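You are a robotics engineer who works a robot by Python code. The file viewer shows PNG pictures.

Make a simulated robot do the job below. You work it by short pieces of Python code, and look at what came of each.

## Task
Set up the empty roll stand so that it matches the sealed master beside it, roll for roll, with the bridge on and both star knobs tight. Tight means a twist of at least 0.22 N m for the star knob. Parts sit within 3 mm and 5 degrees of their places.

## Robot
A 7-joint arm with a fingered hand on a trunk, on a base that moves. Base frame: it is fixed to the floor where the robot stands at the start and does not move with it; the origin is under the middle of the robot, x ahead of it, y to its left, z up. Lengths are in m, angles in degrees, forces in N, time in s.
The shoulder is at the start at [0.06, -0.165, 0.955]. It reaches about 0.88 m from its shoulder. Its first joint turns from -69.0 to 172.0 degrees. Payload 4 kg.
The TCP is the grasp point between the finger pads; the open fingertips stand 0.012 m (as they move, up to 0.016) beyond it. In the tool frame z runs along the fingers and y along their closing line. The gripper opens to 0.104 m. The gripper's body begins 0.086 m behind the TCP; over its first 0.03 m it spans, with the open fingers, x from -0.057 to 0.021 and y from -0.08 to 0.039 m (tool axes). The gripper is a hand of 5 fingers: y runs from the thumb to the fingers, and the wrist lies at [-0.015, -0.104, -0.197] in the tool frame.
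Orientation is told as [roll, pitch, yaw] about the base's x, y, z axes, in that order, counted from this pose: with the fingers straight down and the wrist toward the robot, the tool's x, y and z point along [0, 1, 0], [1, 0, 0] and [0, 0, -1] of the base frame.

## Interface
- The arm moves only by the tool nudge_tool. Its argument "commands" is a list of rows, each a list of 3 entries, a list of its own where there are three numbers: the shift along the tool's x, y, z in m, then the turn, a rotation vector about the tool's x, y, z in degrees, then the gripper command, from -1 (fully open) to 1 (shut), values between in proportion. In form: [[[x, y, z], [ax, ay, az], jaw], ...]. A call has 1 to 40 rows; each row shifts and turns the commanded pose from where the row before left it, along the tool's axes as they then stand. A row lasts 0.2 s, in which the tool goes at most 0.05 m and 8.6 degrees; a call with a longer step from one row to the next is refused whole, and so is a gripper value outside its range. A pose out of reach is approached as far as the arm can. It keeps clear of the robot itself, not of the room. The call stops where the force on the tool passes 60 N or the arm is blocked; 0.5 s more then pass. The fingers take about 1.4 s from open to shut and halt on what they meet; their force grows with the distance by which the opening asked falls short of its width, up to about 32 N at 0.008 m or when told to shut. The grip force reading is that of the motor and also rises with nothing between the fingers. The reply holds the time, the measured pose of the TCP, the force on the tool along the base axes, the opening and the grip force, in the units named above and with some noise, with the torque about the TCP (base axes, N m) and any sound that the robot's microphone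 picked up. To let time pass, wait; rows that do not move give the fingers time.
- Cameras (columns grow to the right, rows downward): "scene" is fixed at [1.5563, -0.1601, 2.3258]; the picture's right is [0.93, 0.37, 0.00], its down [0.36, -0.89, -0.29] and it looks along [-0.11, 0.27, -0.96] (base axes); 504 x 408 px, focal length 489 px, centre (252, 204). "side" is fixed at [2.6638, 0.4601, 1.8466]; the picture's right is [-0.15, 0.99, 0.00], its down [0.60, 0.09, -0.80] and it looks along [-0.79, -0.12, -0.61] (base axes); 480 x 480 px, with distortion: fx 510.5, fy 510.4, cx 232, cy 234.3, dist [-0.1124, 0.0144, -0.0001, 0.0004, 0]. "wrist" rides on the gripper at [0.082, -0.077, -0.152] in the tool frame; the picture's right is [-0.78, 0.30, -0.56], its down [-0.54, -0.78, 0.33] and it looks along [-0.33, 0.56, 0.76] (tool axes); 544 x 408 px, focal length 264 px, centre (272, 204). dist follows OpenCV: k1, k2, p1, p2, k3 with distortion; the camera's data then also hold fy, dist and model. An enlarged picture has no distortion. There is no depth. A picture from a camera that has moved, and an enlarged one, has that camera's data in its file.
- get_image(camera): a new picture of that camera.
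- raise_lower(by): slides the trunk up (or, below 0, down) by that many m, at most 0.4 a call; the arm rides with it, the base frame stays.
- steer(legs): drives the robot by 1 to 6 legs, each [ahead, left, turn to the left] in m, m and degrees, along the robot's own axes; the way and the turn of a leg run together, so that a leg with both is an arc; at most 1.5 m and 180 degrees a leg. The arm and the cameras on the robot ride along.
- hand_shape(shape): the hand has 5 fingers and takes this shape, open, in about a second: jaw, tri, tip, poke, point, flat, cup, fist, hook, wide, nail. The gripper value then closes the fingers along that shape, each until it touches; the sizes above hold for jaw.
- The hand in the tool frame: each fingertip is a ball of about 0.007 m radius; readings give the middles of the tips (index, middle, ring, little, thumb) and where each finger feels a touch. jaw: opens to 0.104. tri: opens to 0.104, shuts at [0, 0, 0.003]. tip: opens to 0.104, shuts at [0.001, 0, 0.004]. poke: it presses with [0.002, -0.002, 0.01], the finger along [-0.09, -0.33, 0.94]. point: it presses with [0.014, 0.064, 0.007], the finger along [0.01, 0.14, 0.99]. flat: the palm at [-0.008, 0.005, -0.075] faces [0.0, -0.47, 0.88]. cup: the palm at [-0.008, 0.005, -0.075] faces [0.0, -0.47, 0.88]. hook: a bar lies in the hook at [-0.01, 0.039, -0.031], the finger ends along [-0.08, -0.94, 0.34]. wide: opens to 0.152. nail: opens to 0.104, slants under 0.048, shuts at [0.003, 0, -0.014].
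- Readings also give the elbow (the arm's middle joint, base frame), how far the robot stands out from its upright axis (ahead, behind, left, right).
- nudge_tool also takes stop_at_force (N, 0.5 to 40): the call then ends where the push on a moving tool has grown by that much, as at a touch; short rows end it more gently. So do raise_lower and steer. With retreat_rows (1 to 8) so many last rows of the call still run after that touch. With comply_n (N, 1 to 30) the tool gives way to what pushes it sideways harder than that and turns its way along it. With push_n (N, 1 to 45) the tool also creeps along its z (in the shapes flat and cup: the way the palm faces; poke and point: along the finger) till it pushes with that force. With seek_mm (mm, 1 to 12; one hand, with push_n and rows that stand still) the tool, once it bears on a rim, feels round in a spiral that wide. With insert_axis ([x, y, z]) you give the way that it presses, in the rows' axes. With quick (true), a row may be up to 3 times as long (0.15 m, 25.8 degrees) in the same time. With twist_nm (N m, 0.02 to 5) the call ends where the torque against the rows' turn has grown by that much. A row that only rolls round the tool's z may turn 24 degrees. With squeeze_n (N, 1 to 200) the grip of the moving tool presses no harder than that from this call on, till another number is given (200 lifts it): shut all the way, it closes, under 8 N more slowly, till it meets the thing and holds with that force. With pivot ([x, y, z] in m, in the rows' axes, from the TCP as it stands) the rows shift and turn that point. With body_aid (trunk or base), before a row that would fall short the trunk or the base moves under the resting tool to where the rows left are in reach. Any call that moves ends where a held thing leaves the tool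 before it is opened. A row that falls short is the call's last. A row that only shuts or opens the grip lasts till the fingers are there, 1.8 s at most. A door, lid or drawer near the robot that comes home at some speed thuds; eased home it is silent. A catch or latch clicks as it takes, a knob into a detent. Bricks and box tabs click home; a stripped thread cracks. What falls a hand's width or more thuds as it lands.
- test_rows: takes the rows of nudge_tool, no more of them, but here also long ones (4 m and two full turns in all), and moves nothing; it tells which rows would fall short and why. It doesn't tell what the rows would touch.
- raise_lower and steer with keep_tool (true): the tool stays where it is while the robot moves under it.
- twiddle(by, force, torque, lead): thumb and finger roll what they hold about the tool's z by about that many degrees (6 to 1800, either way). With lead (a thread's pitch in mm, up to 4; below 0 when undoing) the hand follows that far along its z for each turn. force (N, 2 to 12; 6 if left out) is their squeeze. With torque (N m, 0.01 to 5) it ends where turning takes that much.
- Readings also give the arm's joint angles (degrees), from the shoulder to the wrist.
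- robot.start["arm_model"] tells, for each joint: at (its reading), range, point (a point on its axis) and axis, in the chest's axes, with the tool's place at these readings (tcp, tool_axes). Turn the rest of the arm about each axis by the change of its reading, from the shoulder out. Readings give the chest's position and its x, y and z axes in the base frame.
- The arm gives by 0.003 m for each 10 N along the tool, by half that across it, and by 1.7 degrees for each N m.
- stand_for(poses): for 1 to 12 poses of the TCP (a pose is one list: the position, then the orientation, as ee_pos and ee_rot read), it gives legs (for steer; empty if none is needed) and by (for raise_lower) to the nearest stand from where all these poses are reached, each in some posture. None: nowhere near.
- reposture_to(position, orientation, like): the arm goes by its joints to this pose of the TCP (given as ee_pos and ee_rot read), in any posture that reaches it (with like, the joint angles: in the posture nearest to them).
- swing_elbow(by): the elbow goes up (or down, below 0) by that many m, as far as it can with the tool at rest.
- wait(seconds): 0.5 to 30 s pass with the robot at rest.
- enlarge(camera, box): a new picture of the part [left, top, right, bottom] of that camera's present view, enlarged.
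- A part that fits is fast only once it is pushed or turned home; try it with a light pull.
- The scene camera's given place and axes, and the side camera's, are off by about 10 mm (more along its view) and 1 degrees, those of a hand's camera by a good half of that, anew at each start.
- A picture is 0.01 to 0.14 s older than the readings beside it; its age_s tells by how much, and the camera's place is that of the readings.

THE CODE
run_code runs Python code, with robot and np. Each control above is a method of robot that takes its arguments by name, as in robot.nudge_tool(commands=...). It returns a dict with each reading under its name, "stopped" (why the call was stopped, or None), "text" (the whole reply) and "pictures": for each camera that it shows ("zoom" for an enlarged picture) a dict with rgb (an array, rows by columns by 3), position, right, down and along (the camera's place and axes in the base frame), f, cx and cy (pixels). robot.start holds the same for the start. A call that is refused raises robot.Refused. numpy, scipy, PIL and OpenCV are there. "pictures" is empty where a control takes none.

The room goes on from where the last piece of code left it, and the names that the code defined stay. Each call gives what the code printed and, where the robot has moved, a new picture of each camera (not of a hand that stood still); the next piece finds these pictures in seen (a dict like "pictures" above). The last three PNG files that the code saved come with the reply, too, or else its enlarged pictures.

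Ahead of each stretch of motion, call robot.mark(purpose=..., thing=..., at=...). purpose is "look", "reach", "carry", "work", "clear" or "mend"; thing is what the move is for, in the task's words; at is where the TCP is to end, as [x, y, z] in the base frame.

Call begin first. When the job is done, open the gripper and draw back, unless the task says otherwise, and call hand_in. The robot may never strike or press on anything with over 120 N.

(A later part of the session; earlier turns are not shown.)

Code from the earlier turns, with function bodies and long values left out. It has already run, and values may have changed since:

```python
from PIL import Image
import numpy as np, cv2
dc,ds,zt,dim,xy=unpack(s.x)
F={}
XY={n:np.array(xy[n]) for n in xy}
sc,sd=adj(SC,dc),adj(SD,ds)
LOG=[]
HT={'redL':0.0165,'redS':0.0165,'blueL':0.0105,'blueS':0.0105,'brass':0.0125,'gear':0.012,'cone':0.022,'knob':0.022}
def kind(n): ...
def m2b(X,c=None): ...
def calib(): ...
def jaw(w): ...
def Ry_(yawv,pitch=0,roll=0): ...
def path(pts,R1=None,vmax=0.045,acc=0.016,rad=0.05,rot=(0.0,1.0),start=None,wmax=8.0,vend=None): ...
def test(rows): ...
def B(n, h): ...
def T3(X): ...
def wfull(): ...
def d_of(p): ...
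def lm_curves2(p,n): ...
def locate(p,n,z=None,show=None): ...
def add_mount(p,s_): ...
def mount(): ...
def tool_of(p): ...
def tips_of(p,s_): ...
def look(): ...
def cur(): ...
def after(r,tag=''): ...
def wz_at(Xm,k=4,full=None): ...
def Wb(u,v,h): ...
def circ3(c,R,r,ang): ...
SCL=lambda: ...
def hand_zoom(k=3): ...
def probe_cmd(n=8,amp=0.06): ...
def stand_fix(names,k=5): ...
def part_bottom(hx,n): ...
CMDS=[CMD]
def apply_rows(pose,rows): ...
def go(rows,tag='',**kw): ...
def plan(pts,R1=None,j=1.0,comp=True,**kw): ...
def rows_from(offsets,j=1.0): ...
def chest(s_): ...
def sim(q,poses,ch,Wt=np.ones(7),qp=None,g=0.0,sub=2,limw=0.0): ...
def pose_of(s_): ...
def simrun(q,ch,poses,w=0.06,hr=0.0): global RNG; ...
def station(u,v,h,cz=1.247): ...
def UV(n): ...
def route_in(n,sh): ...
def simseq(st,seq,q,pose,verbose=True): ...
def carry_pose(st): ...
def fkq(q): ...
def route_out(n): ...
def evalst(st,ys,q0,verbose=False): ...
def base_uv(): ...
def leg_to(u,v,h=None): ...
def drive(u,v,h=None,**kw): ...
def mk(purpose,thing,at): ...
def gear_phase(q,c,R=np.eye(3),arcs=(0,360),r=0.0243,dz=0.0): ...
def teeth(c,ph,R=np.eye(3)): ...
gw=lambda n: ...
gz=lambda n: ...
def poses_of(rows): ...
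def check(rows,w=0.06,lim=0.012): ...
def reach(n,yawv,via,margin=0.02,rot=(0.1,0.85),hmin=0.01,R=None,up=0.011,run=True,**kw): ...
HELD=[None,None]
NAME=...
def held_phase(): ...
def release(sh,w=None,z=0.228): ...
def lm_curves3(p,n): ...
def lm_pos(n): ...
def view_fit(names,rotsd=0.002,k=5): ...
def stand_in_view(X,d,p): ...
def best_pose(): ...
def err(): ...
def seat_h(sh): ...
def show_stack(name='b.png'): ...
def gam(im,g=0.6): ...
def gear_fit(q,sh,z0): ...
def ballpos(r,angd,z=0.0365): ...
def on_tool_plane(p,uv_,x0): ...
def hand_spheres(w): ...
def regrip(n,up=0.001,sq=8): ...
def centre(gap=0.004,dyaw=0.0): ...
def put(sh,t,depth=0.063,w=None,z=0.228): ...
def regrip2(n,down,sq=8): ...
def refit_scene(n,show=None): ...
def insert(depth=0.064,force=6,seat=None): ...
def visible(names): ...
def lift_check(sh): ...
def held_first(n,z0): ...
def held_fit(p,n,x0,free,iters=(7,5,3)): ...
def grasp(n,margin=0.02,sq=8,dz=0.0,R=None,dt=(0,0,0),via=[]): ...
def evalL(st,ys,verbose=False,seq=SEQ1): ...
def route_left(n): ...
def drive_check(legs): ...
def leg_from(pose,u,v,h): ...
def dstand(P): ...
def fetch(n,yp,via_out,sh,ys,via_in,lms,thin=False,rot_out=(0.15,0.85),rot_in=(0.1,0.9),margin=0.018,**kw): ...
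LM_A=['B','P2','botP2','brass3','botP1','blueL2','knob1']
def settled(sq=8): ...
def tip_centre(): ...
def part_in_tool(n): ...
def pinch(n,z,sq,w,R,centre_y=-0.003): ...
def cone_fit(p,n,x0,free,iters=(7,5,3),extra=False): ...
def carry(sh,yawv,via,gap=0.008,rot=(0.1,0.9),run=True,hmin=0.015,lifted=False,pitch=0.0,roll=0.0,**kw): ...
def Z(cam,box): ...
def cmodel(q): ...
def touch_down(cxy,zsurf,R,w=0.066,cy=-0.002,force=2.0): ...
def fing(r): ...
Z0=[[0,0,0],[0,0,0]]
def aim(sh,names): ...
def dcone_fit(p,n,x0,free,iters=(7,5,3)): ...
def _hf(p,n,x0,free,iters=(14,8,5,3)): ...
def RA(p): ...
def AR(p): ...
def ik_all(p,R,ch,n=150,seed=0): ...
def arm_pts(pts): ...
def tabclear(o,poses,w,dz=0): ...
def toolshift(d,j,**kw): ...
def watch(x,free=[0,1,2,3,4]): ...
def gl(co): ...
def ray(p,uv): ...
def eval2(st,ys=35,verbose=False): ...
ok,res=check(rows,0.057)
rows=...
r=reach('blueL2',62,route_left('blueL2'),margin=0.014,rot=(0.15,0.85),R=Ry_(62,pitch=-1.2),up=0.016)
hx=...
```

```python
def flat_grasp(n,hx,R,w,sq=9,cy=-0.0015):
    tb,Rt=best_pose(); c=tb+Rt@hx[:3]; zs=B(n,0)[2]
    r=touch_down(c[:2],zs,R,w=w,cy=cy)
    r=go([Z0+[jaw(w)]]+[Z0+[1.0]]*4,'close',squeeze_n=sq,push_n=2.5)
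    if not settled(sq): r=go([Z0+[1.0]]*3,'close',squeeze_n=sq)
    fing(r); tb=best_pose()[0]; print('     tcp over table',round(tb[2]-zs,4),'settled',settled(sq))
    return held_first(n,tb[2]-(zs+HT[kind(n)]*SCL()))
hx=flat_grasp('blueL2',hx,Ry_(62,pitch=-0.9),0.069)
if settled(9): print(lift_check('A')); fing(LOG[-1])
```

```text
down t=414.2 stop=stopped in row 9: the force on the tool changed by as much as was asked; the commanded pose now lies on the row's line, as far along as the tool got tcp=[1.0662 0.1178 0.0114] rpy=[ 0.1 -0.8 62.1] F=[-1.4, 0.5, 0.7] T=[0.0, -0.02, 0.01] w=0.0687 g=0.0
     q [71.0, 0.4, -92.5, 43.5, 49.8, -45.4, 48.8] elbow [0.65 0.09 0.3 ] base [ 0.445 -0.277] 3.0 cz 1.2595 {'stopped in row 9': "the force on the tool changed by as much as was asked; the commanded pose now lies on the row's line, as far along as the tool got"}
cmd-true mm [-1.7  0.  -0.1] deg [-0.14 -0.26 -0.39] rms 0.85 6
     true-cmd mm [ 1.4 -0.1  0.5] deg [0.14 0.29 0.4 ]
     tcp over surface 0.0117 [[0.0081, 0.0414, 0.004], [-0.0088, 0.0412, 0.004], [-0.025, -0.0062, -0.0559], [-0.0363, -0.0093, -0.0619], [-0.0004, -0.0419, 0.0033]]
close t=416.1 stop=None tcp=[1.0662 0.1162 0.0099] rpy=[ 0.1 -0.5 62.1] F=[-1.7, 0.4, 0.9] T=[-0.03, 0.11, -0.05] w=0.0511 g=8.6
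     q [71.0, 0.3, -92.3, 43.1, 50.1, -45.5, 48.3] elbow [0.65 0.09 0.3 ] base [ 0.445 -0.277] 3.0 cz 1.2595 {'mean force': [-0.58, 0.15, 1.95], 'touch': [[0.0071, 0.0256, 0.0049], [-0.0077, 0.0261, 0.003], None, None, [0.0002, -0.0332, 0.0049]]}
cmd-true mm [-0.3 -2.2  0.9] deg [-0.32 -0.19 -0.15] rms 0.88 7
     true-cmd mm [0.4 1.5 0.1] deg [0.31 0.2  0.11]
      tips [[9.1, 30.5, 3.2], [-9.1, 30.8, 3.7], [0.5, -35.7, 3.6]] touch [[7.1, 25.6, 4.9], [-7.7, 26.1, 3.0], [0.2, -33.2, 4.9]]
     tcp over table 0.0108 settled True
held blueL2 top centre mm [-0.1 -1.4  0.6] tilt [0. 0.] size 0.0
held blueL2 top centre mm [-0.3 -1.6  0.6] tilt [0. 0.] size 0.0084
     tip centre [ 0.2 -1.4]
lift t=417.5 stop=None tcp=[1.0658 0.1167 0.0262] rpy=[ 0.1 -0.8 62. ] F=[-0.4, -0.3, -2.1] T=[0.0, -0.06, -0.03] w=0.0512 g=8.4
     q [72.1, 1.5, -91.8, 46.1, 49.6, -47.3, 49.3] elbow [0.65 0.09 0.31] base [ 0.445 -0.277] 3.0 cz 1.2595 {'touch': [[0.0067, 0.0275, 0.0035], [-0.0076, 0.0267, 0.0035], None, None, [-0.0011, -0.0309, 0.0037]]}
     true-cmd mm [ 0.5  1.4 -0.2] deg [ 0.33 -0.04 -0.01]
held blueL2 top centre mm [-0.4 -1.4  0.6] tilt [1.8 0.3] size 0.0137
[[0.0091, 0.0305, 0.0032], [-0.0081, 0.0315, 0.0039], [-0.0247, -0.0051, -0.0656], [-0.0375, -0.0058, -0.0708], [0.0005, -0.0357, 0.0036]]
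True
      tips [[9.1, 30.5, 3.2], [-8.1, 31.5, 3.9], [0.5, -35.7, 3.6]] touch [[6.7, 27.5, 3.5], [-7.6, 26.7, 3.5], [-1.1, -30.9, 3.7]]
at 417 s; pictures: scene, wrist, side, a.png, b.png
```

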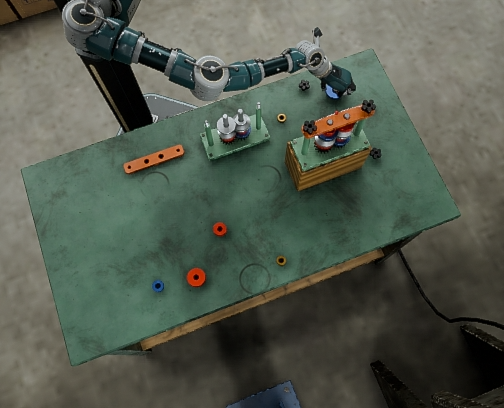

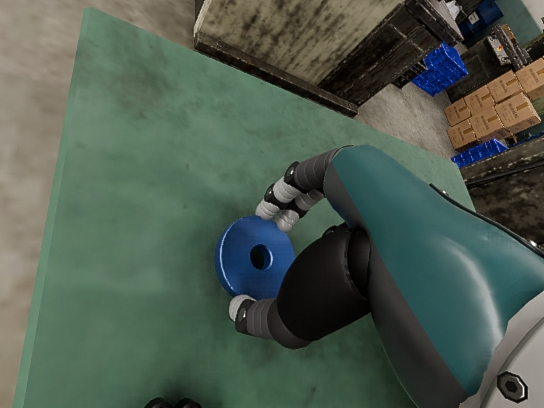

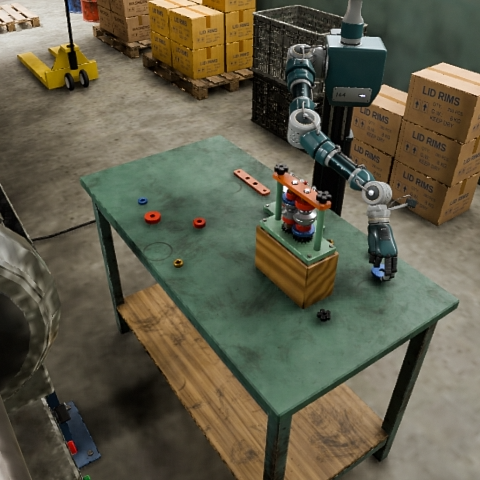

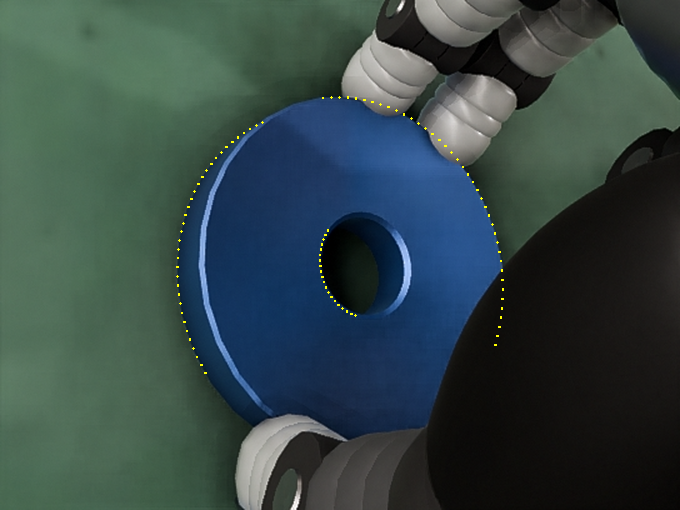

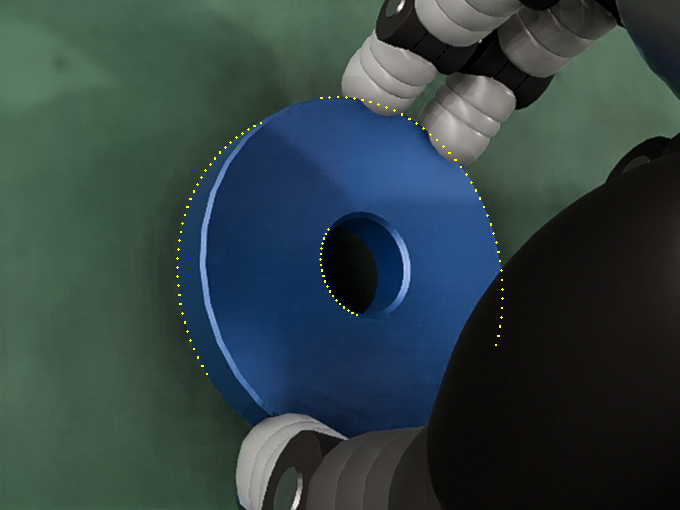

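```python
HELD[1][3]=0.015
r=carry('A',37,[Wb(1.04,0.13,0.14),Wb(0.86,0.15,0.228)],lifted=True,pitch=-0.9,vmax=0.026,acc=0.006,wmax=3)
if r: fing(r); aim('A',LM_A[:5]+['knob1'])
```

```text
sim [ 86.  67. -91. 138.  48. -85.  88.] [0.31 0.23 0.4 ] {'armM': 0.147, 'armS': 0.057, 'handM': 0.095, 'handS': 0.021, 'err': 0.005, 'tab': 0.189, 'dq': 5.704}
24 rows: every row is in reach
carry t=422.7 stop=None tcp=[0.6701 0.1495 0.1905] rpy=[ 0.3 -0.8 37.2] F=[-0.1, -1.2, -1.7] T=[0.03, 0.0, -0.01] w=0.0508 g=8.8
     q [78.7, 66.3, -84.1, 139.3, 45.8, -88.0, 86.9] elbow [0.31 0.23 0.39] base [ 0.445 -0.277] 3.0 cz 1.2629 {'touch': [[0.0072, 0.0276, 0.0037], [-0.0079, 0.0279, 0.0041], None, None, [-0.0009, -0.031, 0.0027]]}
     true-cmd mm [-1.4  0.6 -0.6] deg [0.32 0.05 0.24]
      tips [[9.1, 30.5, 3.2], [-8.1, 31.5, 3.9], [0.5, -35.7, 3.6]] touch [[7.2, 27.6, 3.7], [-7.9, 27.9, 4.1], [-0.9, -31.0, 2.7]]
held blueL2 top centre mm [-0.5 -1.6  0.6] tilt [0.9 0.7] size 0.0082
['B', 'P2', 'botP2', 'brass3', 'botP1']
fit med res 0.52 n 259 / 304
3dof [-0.2 -0.8  0. ] 6dof [-0.7 -0.7  0. ] [-0.1  -0.07  0.11]
shaft top - part bottom mm [ 1.1  0.2 -7.8] axis tilt deg [0.1 1. ]
at 423 s; pictures: scene, wrist, side, a.png
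```

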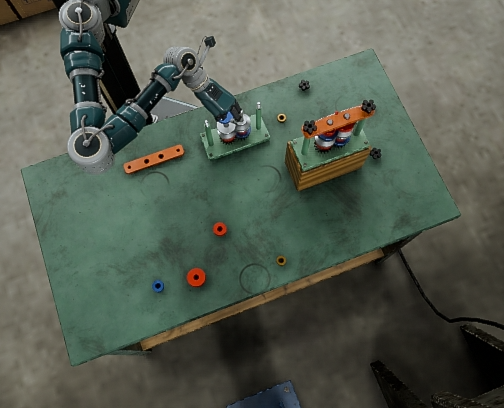

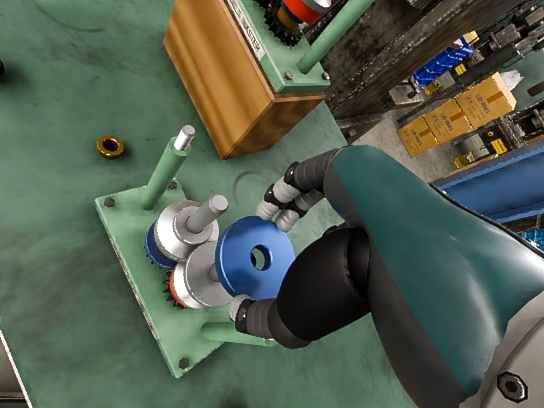

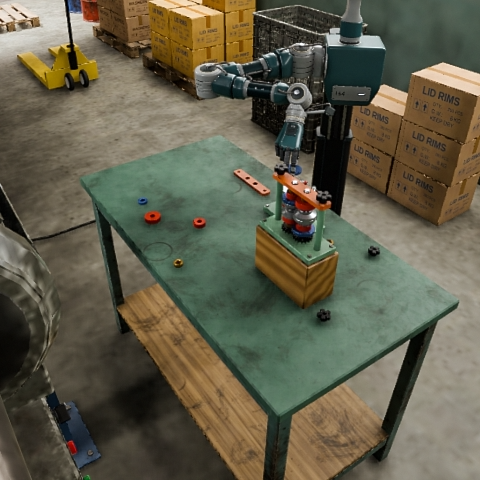

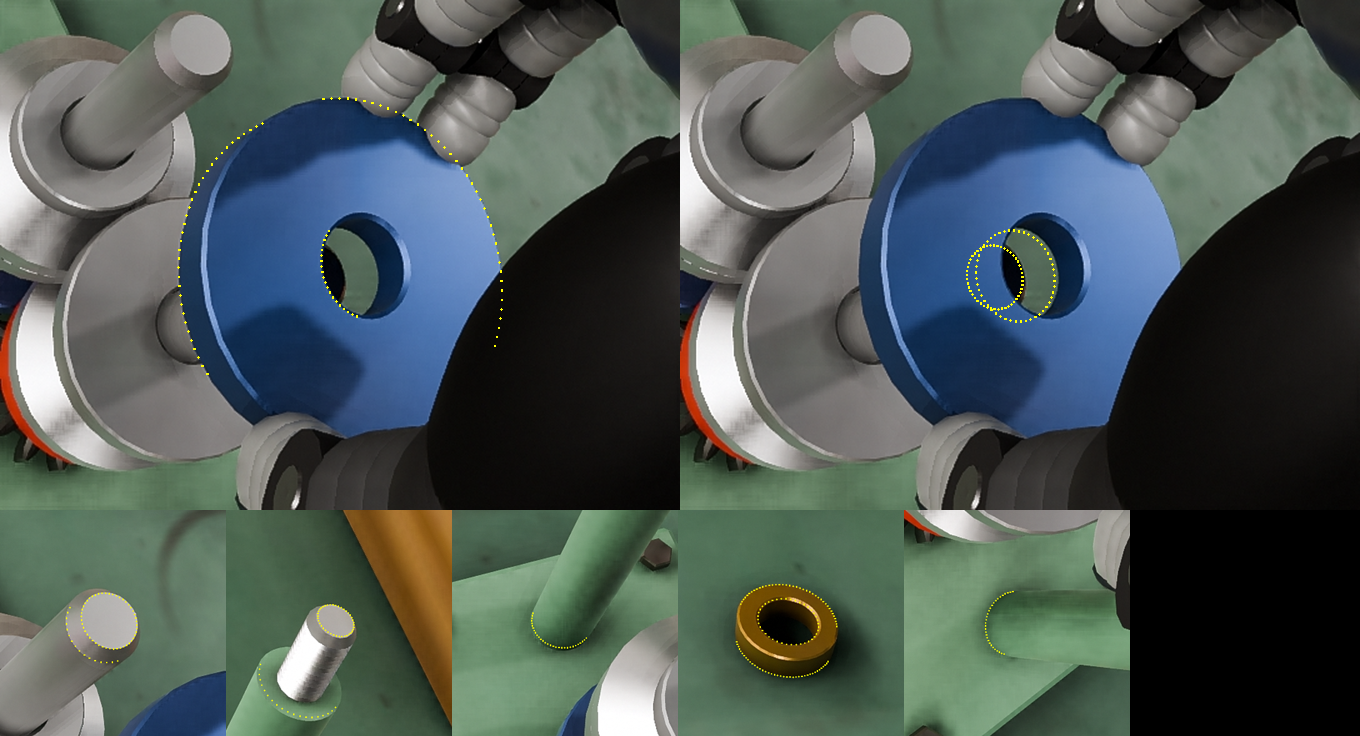

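```python
LM_A=['B','P2','botP2','brass3','botP1','knob1']; LM_B=['P2','botP2','brass3','botP1','knob1']
if put('A','blueL',depth=0.039):
    Image.open('b.png').save('d.png')
    XY['blueS1']=0.5*(XY['blueS1']+refit_scene('blueS1'))
    r=reach('blueS1',0,route_left('blueS1'),margin=0.018,rot=(0.15,0.85),R=Ry_(0,pitch=-0.7),up=0.013)
    if r: hx=part_in_tool('blueS1')
    Image.open('d.png').save('c.png')
```

```text
insert t=425.9 stop=None tcp=[0.6711 0.1499 0.132 ] rpy=[ 0.3 -0.9 37.1] F=[-0.6, 0.3, -2.0] T=[0.0, -0.02, 0.02] w=0.051 g=9.0
     q [70.6, 65.3, -88.3, 136.7, 34.6, -83.2, 89.7] elbow [0.31 0.23 0.36] base [ 0.445 -0.277] 3.0 cz 1.2629 {'touch': [[0.0072, 0.0267, 0.0041], [-0.007, 0.0278, 0.0041], None, None, [-0.0002, -0.0311, 0.0032]]}
     true-cmd mm [-1.1  0.1 -1.4] deg [ 0.31 -0.01  0.23]
release t=428.6 stop=None tcp=[0.6701 0.1497 0.2322] rpy=[ 0.4 -0.9 37.2] F=[0.4, -0.2, -0.2] T=[-0.01, -0.03, 0.01] w=0.0726 g=0.0
     q [86.3, 66.0, -80.9, 139.2, 55.4, -91.7, 84.6] elbow [0.31 0.23 0.4 ] base [ 0.445 -0.277] 3.0 cz 1.2553 
     true-cmd mm [-2.2 -0.2 -0.8] deg [ 0.32 -0.08  0.19]
fit med res 0.21 n 230 / 240
moved mm [-0.0755  0.1013]
sim [  72.   90. -108.   73.   63.  -28.   60.] [0.18 0.17 0.4 ] {'armM': 0.296, 'armS': 0.213, 'handM': 0.161, 'handS': 0.041, 'err': 0.003, 'tab': 0.181, 'dq': 8.185}
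17 rows: every row is in reach
reach t=433.0 stop=None tcp=[0.3069 0.524  0.0234] rpy=[ 0.  -0.7 -0.2] F=[0.0, -0.6, 0.0] T=[-0.03, 0.02, -0.03] w=0.052 g=0.1
     q [60.9, 91.4, -95.6, 74.6, 60.9, -29.3, 61.5] elbow [0.17 0.16 0.4 ] base [ 0.445 -0.277] 3.0 cz 1.2515 
     true-cmd mm [-0.8  1.  -1.5] deg [-0.02  0.03 -0.14]
held blueS1 top centre mm [-0.4  0.8 12.5] tilt [0. 0.] size 0.0
at 433 s; pictures: scene, wrist, side, d.png, b.png, c.png
```

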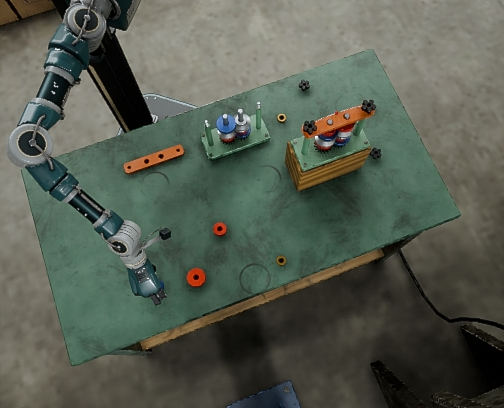

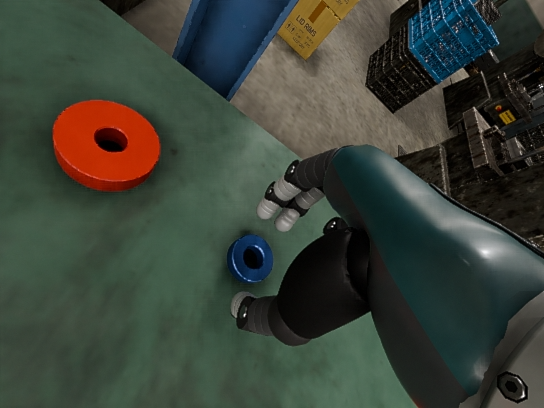

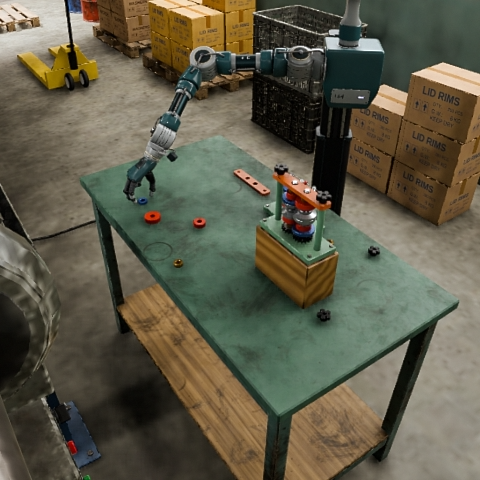

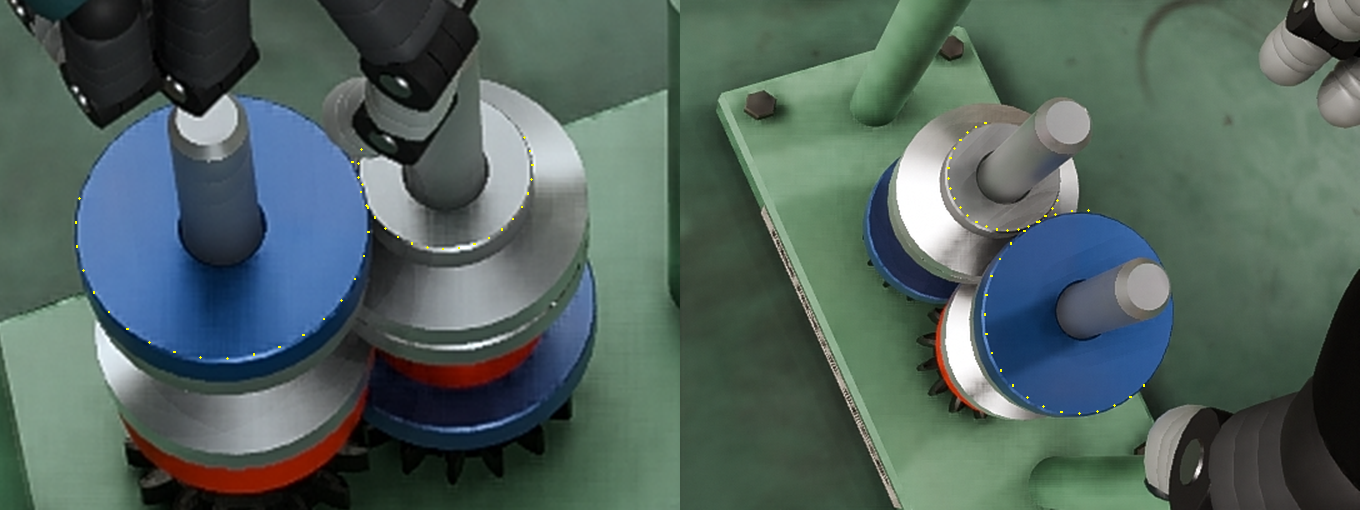

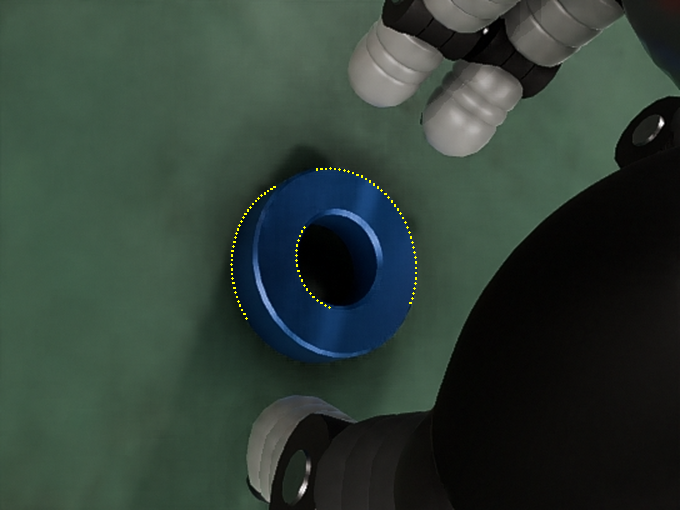

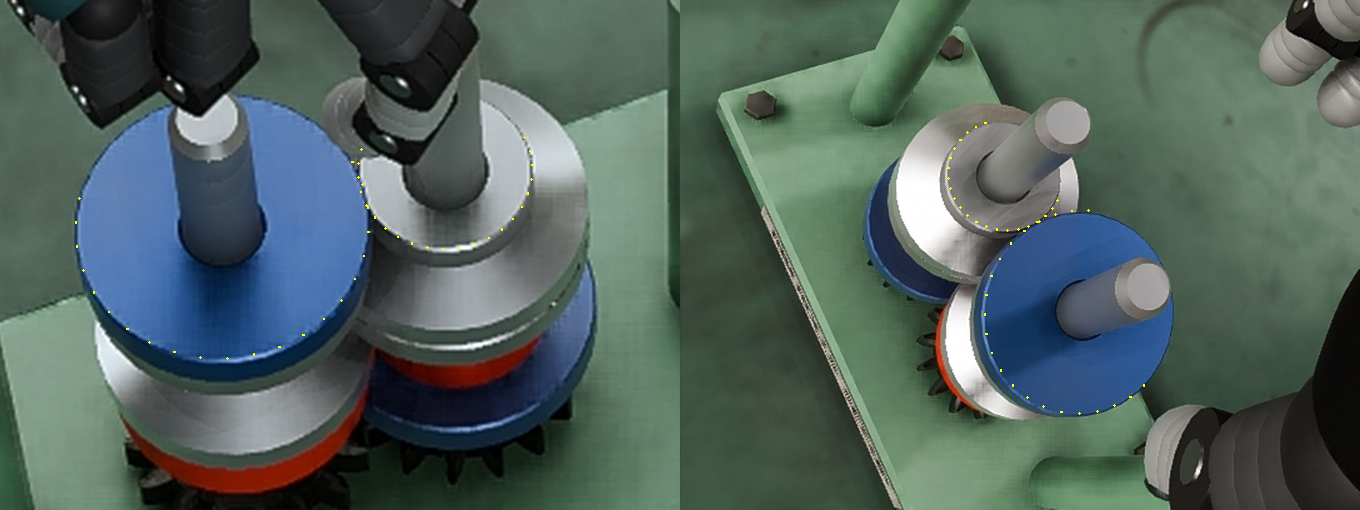

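```python
hx=flat_grasp('blueS1',hx,Ry_(0,pitch=-0.8),0.046,sq=8,cy=-0.002)
if settled(8) and lift_check('B'):
    fing(LOG[-1])
    r=carry('B',35,route_left('blueS1')[::-1],lifted=True,pitch=-0.8,vmax=0.038,acc=0.012)
    if r: fing(r); aim('B',LM_B)
```

```text
down t=434.8 stop=stopped in row 6: the force on the tool changed by as much as was asked; the commanded pose now lies on the row's line, as far along as the tool got tcp=[0.3073 0.5281 0.0108] rpy=[-0.  -0.6 -0.1] F=[0.3, 0.3, 0.6] T=[0.0, 0.04, -0.03] w=0.0457 g=0.2
     q [59.9, 89.7, -96.2, 72.2, 61.5, -27.6, 61.6] elbow [0.18 0.17 0.39] base [ 0.445 -0.277] 3.0 cz 1.2515 {'touch': [None, None, None, None, [0.0042, -0.035, 0.0121]], 'stopped in row 6': "the force on the tool changed by as much as was asked; the commanded pose now lies on the row's line, as far along as the tool got"}
cmd-true mm [-1.3 -0.4  1.1] deg [ 0.06 -0.33  0.18] rms 0.81 8
     true-cmd mm [ 1.1  0.  -0.5] deg [-0.07  0.38 -0.17]
     tcp over surface 0.0112 [[0.0094, 0.0307, 0.0045], [-0.0091, 0.0299, 0.0037], [-0.0251, -0.0072, -0.0548], [-0.0362, -0.0071, -0.0614], [-0.0005, -0.0309, 0.0031]]
close t=437.0 stop=None tcp=[0.3074 0.5277 0.011 ] rpy=[ 0.1 -0.6 -0.1] F=[-0.6, 0.4, 3.5] T=[0.09, 0.06, 0.0] w=0.0251 g=8.0
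     q [59.8, 89.7, -96.1, 72.1, 61.6, -27.5, 61.6] elbow [0.18 0.17 0.39] base [ 0.445 -0.277] 3.0 cz 1.2524 {'mean force': [-0.3, 0.67, 2.33], 'touch': [[0.007, 0.0139, 0.004], [-0.0074, 0.0137, 0.0031], None, None, [0.0007, -0.0193, 0.0064]]}
cmd-true mm [-0.9 -0.7 -0.4] deg [-0.05 -0.27  0.16] rms 0.8 8
     true-cmd mm [0.6 0.3 0.9] deg [ 0.07  0.26 -0.23]
      tips [[8.8, 19.1, 4.2], [-8.8, 18.8, 4.0], [-0.5, -22.9, 2.5]] touch [[7.0, 13.9, 4.0], [-7.4, 13.7, 3.1], [0.7, -19.3, 6.4]]
     tcp over table 0.0114 settled True
held blueS1 top centre mm [ 0.1 -1.   1.2] tilt [0. 0.] size 0.0
held blueS1 top centre mm [-0.  -1.   1.2] tilt [0. 0.] size 0.0073
     tip centre [-0.2 -0.5]
lift t=438.2 stop=None tcp=[0.3062 0.5272 0.0266] rpy=[ 0.  -0.7 -0.2] F=[0.7, 0.1, -0.4] T=[0.01, 0.01, -0.01] w=0.0254 g=7.6
     q [60.6, 91.3, -94.8, 74.1, 61.9, -29.6, 60.3] elbow [0.18 0.16 0.4 ] base [ 0.445 -0.277] 3.0 cz 1.2511 {'touch': [[0.0064, 0.014, 0.0042], [-0.0071, 0.0142, 0.0047], None, None, [0.0, -0.017, 0.0032]]}
     true-cmd mm [-0.5  0.7  1. ] deg [-0.04  0.27 -0.27]
held blueS1 top centre mm [-0.1 -0.7  1.2] tilt [2.7 0. ] size 0.0165
[[0.0088, 0.0191, 0.0042], [-0.0088, 0.0188, 0.004], [-0.0258, -0.0052, -0.0657], [-0.0366, -0.0051, -0.0712], [-0.0005, -0.0229, 0.0025]]
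      tips [[8.8, 19.1, 4.2], [-8.8, 18.8, 4.0], [-0.5, -22.9, 2.5]] touch [[6.4, 14.0, 4.2], [-7.1, 14.2, 4.7], [0.0, -17.0, 3.2]]
sim [ 74.  56. -76. 131.  46. -95.  86.] [0.37 0.24 0.35] {'armM': 0.262, 'armS': 0.158, 'handM': 0.122, 'handS': 0.014, 'err': 0.0, 'tab': 0.191, 'dq': 6.984}
21 rows: every row is in reach
carry t=442.6 stop=stopped in row 20: the held thing left the tool; the commanded pose is now the measured one tcp=[0.698  0.1665 0.2135] rpy=[ 0.2 -0.5 35. ] F=[-0.2, -0.4, 0.0] T=[0.02, -0.01, -0.01] w=0.0071 g=0.1
     q [74.3, 61.1, -70.9, 133.3, 50.3, -94.9, 81.9] elbow [0.34 0.23 0.37] base [ 0.445 -0.277] 3.0 cz 1.2528 {'stopped in row 20': 'the held thing left the tool; the commanded pose is now the measured one'}
cmd-true mm [-2.7 -2.1  2.2] deg [-1.29  0.22  0.41] rms 3.64 5
     true-cmd mm [ 1.1  1.  -1.9] deg [ 1.38 -0.29 -0.41]
at 444 s; pictures: scene, wrist, side, a.png, b.png
```

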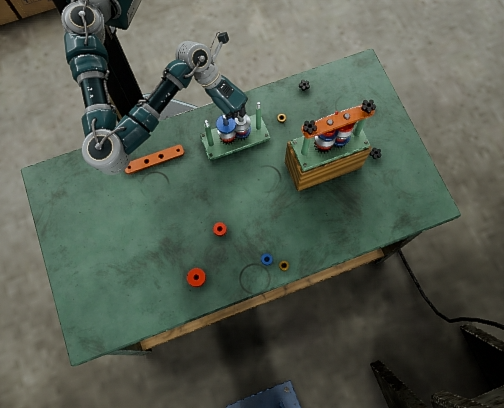

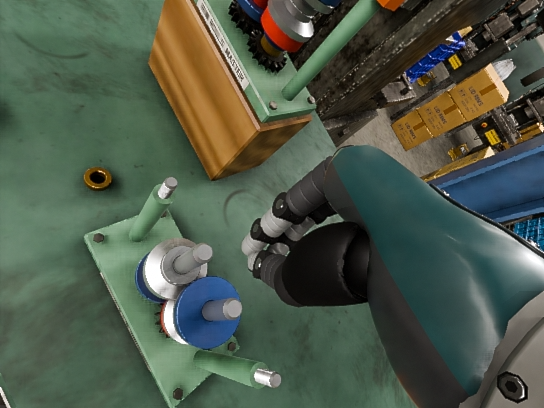

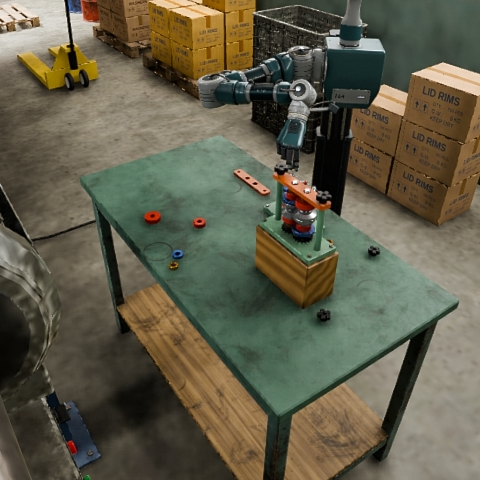

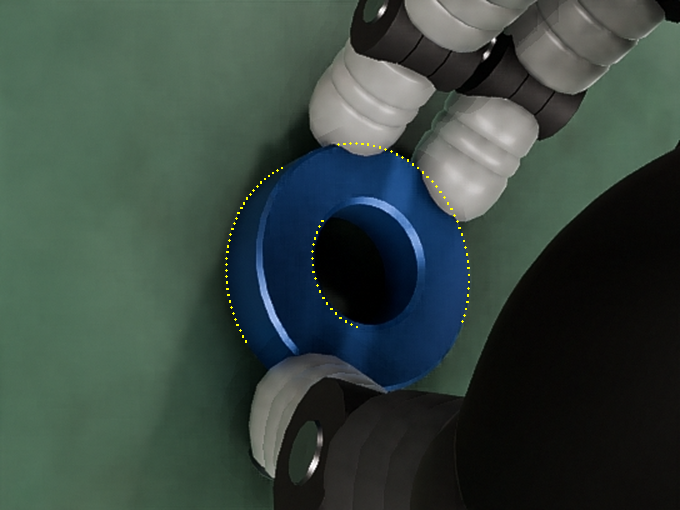

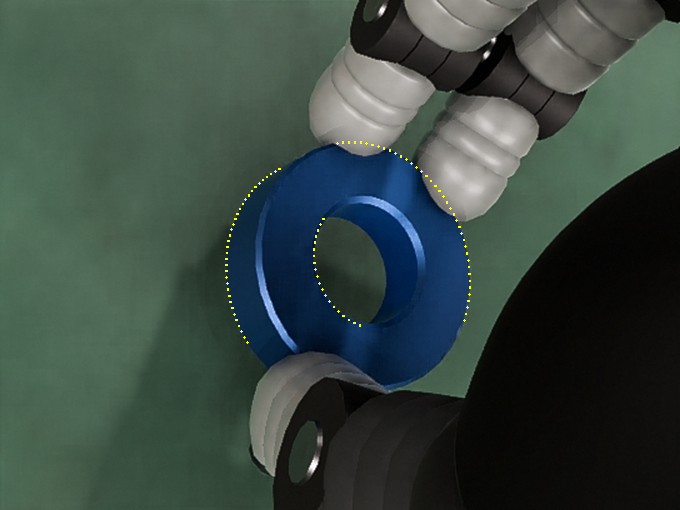

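```python
print([l for l in LOG[-1]['text'].split('\n')][-4:] if 'text' in LOG[-1] else '')
for n_,px in(('blueS1',(266.5,259)),('brass1',(284,265.5))):
    o_,d_=ray(sc,px); X=o_+d_*(zt+0.01-o_[2])/d_[2]; XY[n_]=X[:2]
    for i in range(2): XY[n_]=refit_scene(n_,show='a.png' if n_=='blueS1' else 'b.png')
    print(n_,UV(n_))
r=robot.wait(seconds=0.5); after(r,'wait'); CMDS[0]=probe_cmd(); print(err())
show_stack('c.png')
```

```text
['stands out: [0.515, 0.24, 0.24, 0.527]', 'chest position: [0.7839, 0.5914, 1.2528]', 'chest axes: [[0.9987, 0.0515, -0.001], [-0.0515, 0.9987, 0.0039], [0.0012, -0.0038, 1.0]]', 'stopped in row 20: the held thing left the tool; the commanded pose is now the measured one']
fit med res 0.33 n 232 / 240
moved mm [ 1.1075 -0.1906]
fit med res 0.31 n 236 / 240
moved mm [ 0.0913 -0.0222]
blueS1 [0.642  0.5675]
fit med res 0.31 n 229 / 240
moved mm [ 0.1714 -0.2796]
fit med res 0.26 n 228 / 240
moved mm [0.044  0.0694]
brass1 [0.6836 0.6044]
wait t=444.5 stop=None tcp=[0.6977 0.1666 0.2136] rpy=[ 0.2 -0.5 35. ] F=[0.0, -0.5, -1.3] T=[0.01, -0.02, -0.01] w=0.0002 g=8.2
     q [74.3, 60.9, -71.0, 133.2, 50.2, -94.9, 82.0] elbow [0.34 0.23 0.37] base [ 0.445 -0.277] 3.0 cz 1.2532 {'mean force': [-0.29, -0.18, -0.04]}
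cmd-true mm [-1.2 -0.8  0.2] deg [-0.02 -0.13  0.08] rms 0.96 8
(array([0.0011, 0.0001, 0.0008]), array([ 0.001 ,  0.002 , -0.0015]))
at 445 s; pictures: scene, wrist, side, a.png, b.png, c.png
```

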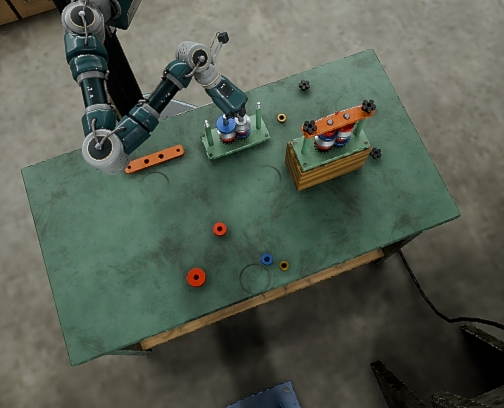

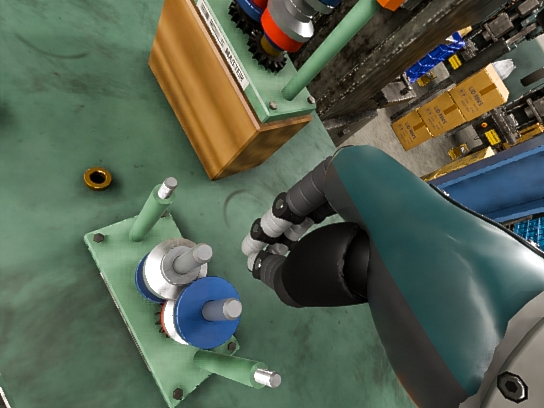

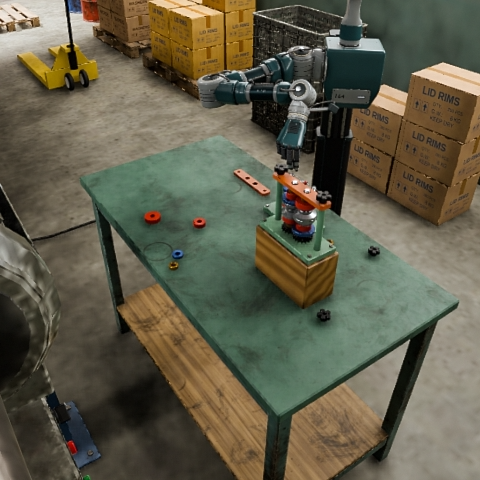

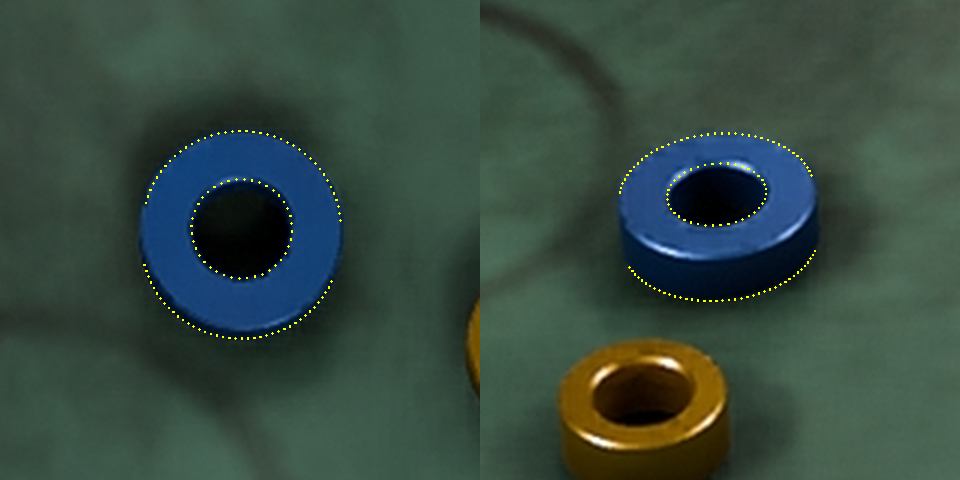

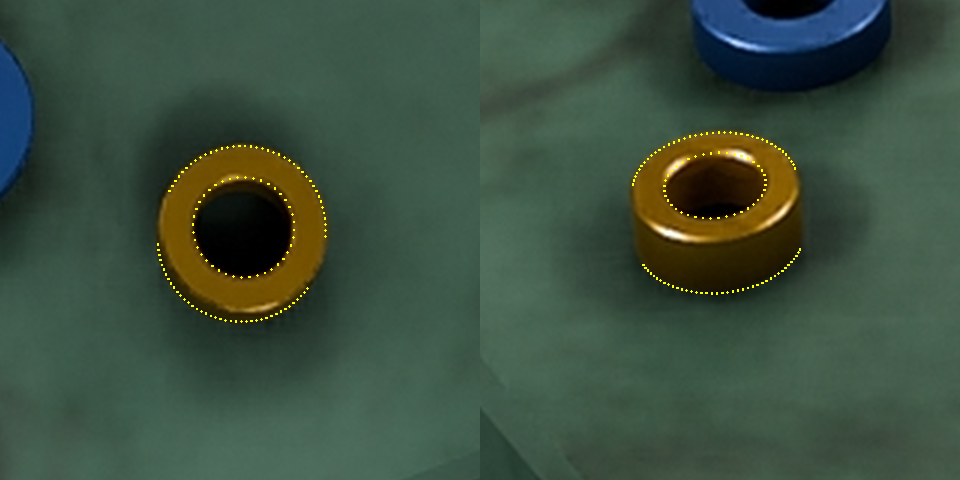

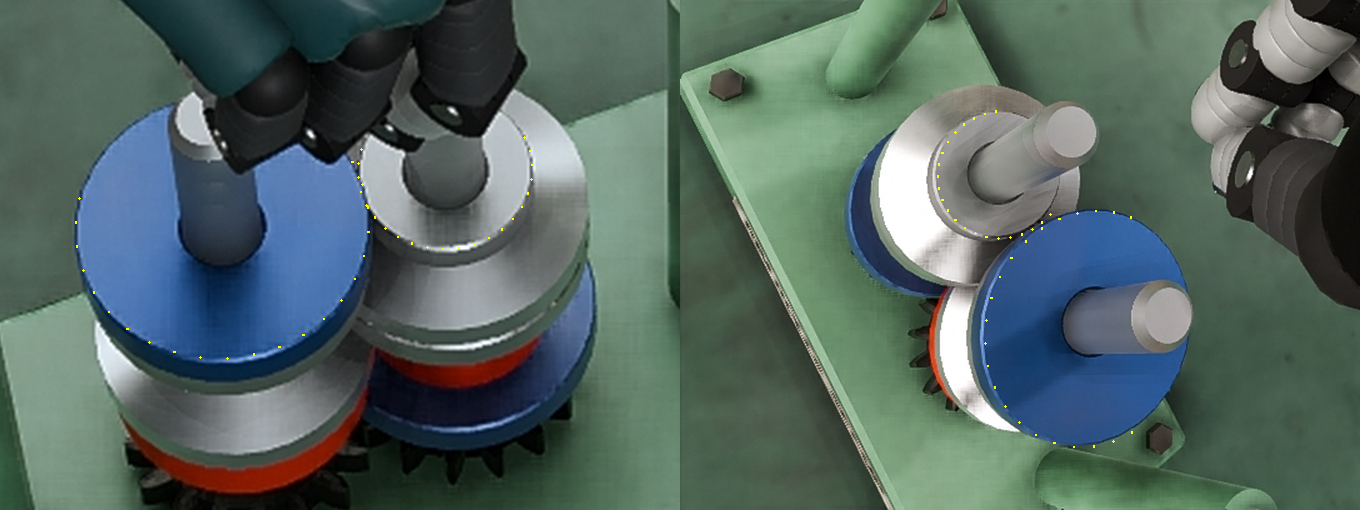

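```python
for L in LOG:
    if L['clock']<130 and L.get('touch'):
        p=T3(L['ee_pos'])[0]; tc=L['touch']
        print(L['clock'],p.round(3),L['ee_rot'][:2],'Fz',L['wrist_force'][2],'w',L['gripper_width'],'g',L['grasp_force'],[(np.array(L['fingertips'][i])*1000).round(1).tolist() for i in(0,1,4)],[None if tc[i] is None else round(tc[i][2]*1000,1) for i in (0,1,4)])
```

```text
15.7 [0.343 0.357 0.011] [0.0, -0.1] Fz 2.4 w 0.0751 g 0.0 [[9.2, 44.6, 3.7], [-7.5, 45.3, 3.8], [0.2, -46.8, 2.9]] [None, 12.2, None]
17.0 [0.343 0.355 0.013] [0.0, -0.1] Fz 0.4 w 0.0451 g 7.9 [[8.1, 29.8, 3.4], [-7.8, 31.5, 3.8], [-0.3, -29.0, 3.3]] [5.2, 3.4, 2.8]
20.5 [0.665 0.148 0.196] [0.0, 0.3] Fz -0.3 w 0.0438 g 8.2 [[8.2, 28.8, 3.8], [-9.1, 31.6, 3.4], [-1.2, -29.3, 3.2]] [3.9, 4.6, 3.3]
21.4 [0.671 0.147 0.189] [0.0, 0.2] Fz -1.8 w 0.0438 g 7.7 [[8.2, 28.8, 3.8], [-9.4, 30.9, 3.7], [-0.5, -29.1, 3.2]] [3.8, 4.5, 3.9]
25.1 [0.671 0.147 0.114] [0.0, 0.2] Fz 0.4 w 0.0442 g 7.7 [[8.0, 29.7, 4.2], [-9.4, 30.9, 3.7], [-0.5, -29.1, 3.2]] [3.7, 4.3, 3.0]
26.1 [0.672 0.145 0.106] [0.0, 0.2] Fz -0.9 w 0.045 g 8.5 [[8.0, 29.7, 4.2], [-8.8, 29.3, 2.2], [-1.4, -29.7, 3.5]] [4.1, 3.4, 2.8]
40.9 [1.191 0.461 0.013] [0.0, -0.3] Fz -0.3 w 0.0453 g 8.5 [[9.1, 31.1, 4.1], [-9.0, 29.3, 3.8], [0.3, -30.4, 3.0]] [4.4, 3.8, 2.8]
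46.6 [0.718 0.151 0.193] [-0.2, 0.1] Fz -1.3 w 0.0433 g 7.8 [[8.8, 29.5, 3.5], [-8.9, 26.9, 3.6], [0.3, -30.4, 3.0]] [3.7, 3.8, 3.2]
47.7 [0.719 0.146 0.188] [-0.1, -0.2] Fz -1.7 w 0.0441 g 7.9 [[8.1, 29.3, 4.5], [-8.8, 27.4, 3.1], [0.3, -30.4, 3.0]] [4.9, 3.0, 3.4]
51.9 [0.717 0.146 0.109] [-0.1, -0.2] Fz -1.1 w 0.043 g 8.1 [[9.2, 29.2, 3.9], [-9.8, 27.0, 3.8], [0.3, -30.4, 3.0]] [4.0, 3.8, 3.8]
77.8 [0.882 0.235 0.012] [0.2, 0.1] Fz 2.3 w 0.0255 g 0.3 [[9.1, 18.8, 3.6], [-8.5, 20.1, 4.3], [0.5, -23.2, 3.2]] [None, None, 12.2]
79.0 [0.881 0.236 0.013] [0.1, 0.1] Fz -0.7 w 0.0194 g 7.9 [[8.7, 15.0, 3.6], [-8.3, 17.2, 2.8], [-0.3, -20.3, 3.1]] [4.0, 3.7, 3.4]
83.4 [0.669 0.149 0.191] [-0.1, 0.0] Fz -0.8 w 0.0186 g 8.2 [[8.7, 15.0, 3.6], [-8.4, 15.7, 4.1], [0.1, -19.1, 3.3]] [4.6, 4.1, 2.8]
87.6 [0.67 0.15 0.11] [-0.1, 0.0] Fz 0.8 w 0.0194 g 8.3 [[8.7, 15.0, 3.6], [-8.9, 17.3, 4.8], [1.6, -19.4, 3.5]] [4.2, 3.8, 2.3]
98.6 [1.056 0.541 0.015] [0.2, 0.0] Fz 0.2 w 0.0191 g 7.9 [[9.0, 14.9, 3.6], [-8.0, 17.5, 4.3], [1.0, -19.1, 3.5]] [4.0, 3.8, 3.8]
101.0 [1.056 0.541 0.012] [0.2, 0.0] Fz 1.1 w 0.0221 g 6.6 [[8.8, 17.1, 3.6], [-8.9, 16.2, 3.8], [0.2, -18.7, 3.0]] [3.9, 4.1, 3.4]
107.2 [1.054 0.543 0.013] [-0.2, 0.0] Fz 0.3 w 0.0188 g 7.6 [[9.7, 15.2, 4.9], [-9.2, 15.6, 2.8], [-0.1, -20.2, 2.8]] [4.6, 3.3, 3.3]
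113.2 [0.716 0.148 0.195] [-0.2, 0.1] Fz -0.8 w 0.0173 g 8.5 [[8.4, 15.0, 4.0], [-9.0, 16.2, 4.7], [-1.2, -19.6, 3.2]] [3.4, 4.1, 2.6]
117.5 [0.717 0.149 0.108] [-0.2, 0.0] Fz 1.1 w 0.0173 g 8.0 [[10.1, 16.0, 4.5], [-8.9, 16.8, 3.8], [-1.2, -19.6, 3.2]] [3.9, 3.8, 3.5]
128.6 [1.183 0.573 0.011] [-0.1, -0.2] Fz 0.7 w 0.0284 g 6.1 [[8.9, 18.8, 4.5], [-8.9, 19.1, 4.0], [0.0, -24.1, 3.1]] [4.4, 2.7, 3.4]
129.5 [1.183 0.573 0.011] [0.0, -0.3] Fz -0.4 w 0.0268 g 6.5 [[8.0, 18.6, 3.7], [-8.7, 18.1, 3.6], [0.0, -24.1, 3.1]] [4.5, 3.8, 2.7]
at 445 s; pictures: none, as the robot has not moved
```

```python
n='blueS1'; mk('mend',NAME[n],B(n,gz(n)))
rows=plan([Wb(0.68,0.26,0.228),B(n,0.11),B(n,gz(n)+0.014)],Ry_(-3,pitch=-0.9),j=jaw(0.048),comp=False,rad=0.1,rot=(0.1,0.85))
ok,res=check(rows,0.05)
if ok:
    r=go(rows,'reach'); hx=part_in_tool(n)
```

```text
sim [ 65.  44. -73.  40.  45. -54.  63.] [0.43 0.22 0.3 ] {'armM': 0.151, 'armS': 0.151, 'handM': 0.071, 'handS': 0.031, 'err': 0.0, 'tab': 0.182, 'dq': 12.494}
14 rows: every row is in reach
reach t=447.7 stop=None tcp=[0.6439 0.5676 0.0261] rpy=[-0.2 -0.8 -3.1] F=[-0.3, -0.4, 0.6] T=[-0.04, 0.02, -0.03] w=0.0474 g=0.1
     q [64.4, 44.9, -70.8, 42.1, 42.8, -55.8, 63.9] elbow [0.42 0.22 0.31] base [ 0.445 -0.277] 3.0 cz 1.2534 
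     true-cmd mm [1.2 0.2 0.1] deg [-0.05  0.22 -0.1 ]
held blueS1 top centre mm [-1.   0.4 15.1] tilt [0. 0.] size 0.0
at 448 s; pictures: scene, wrist, side, b.png
```

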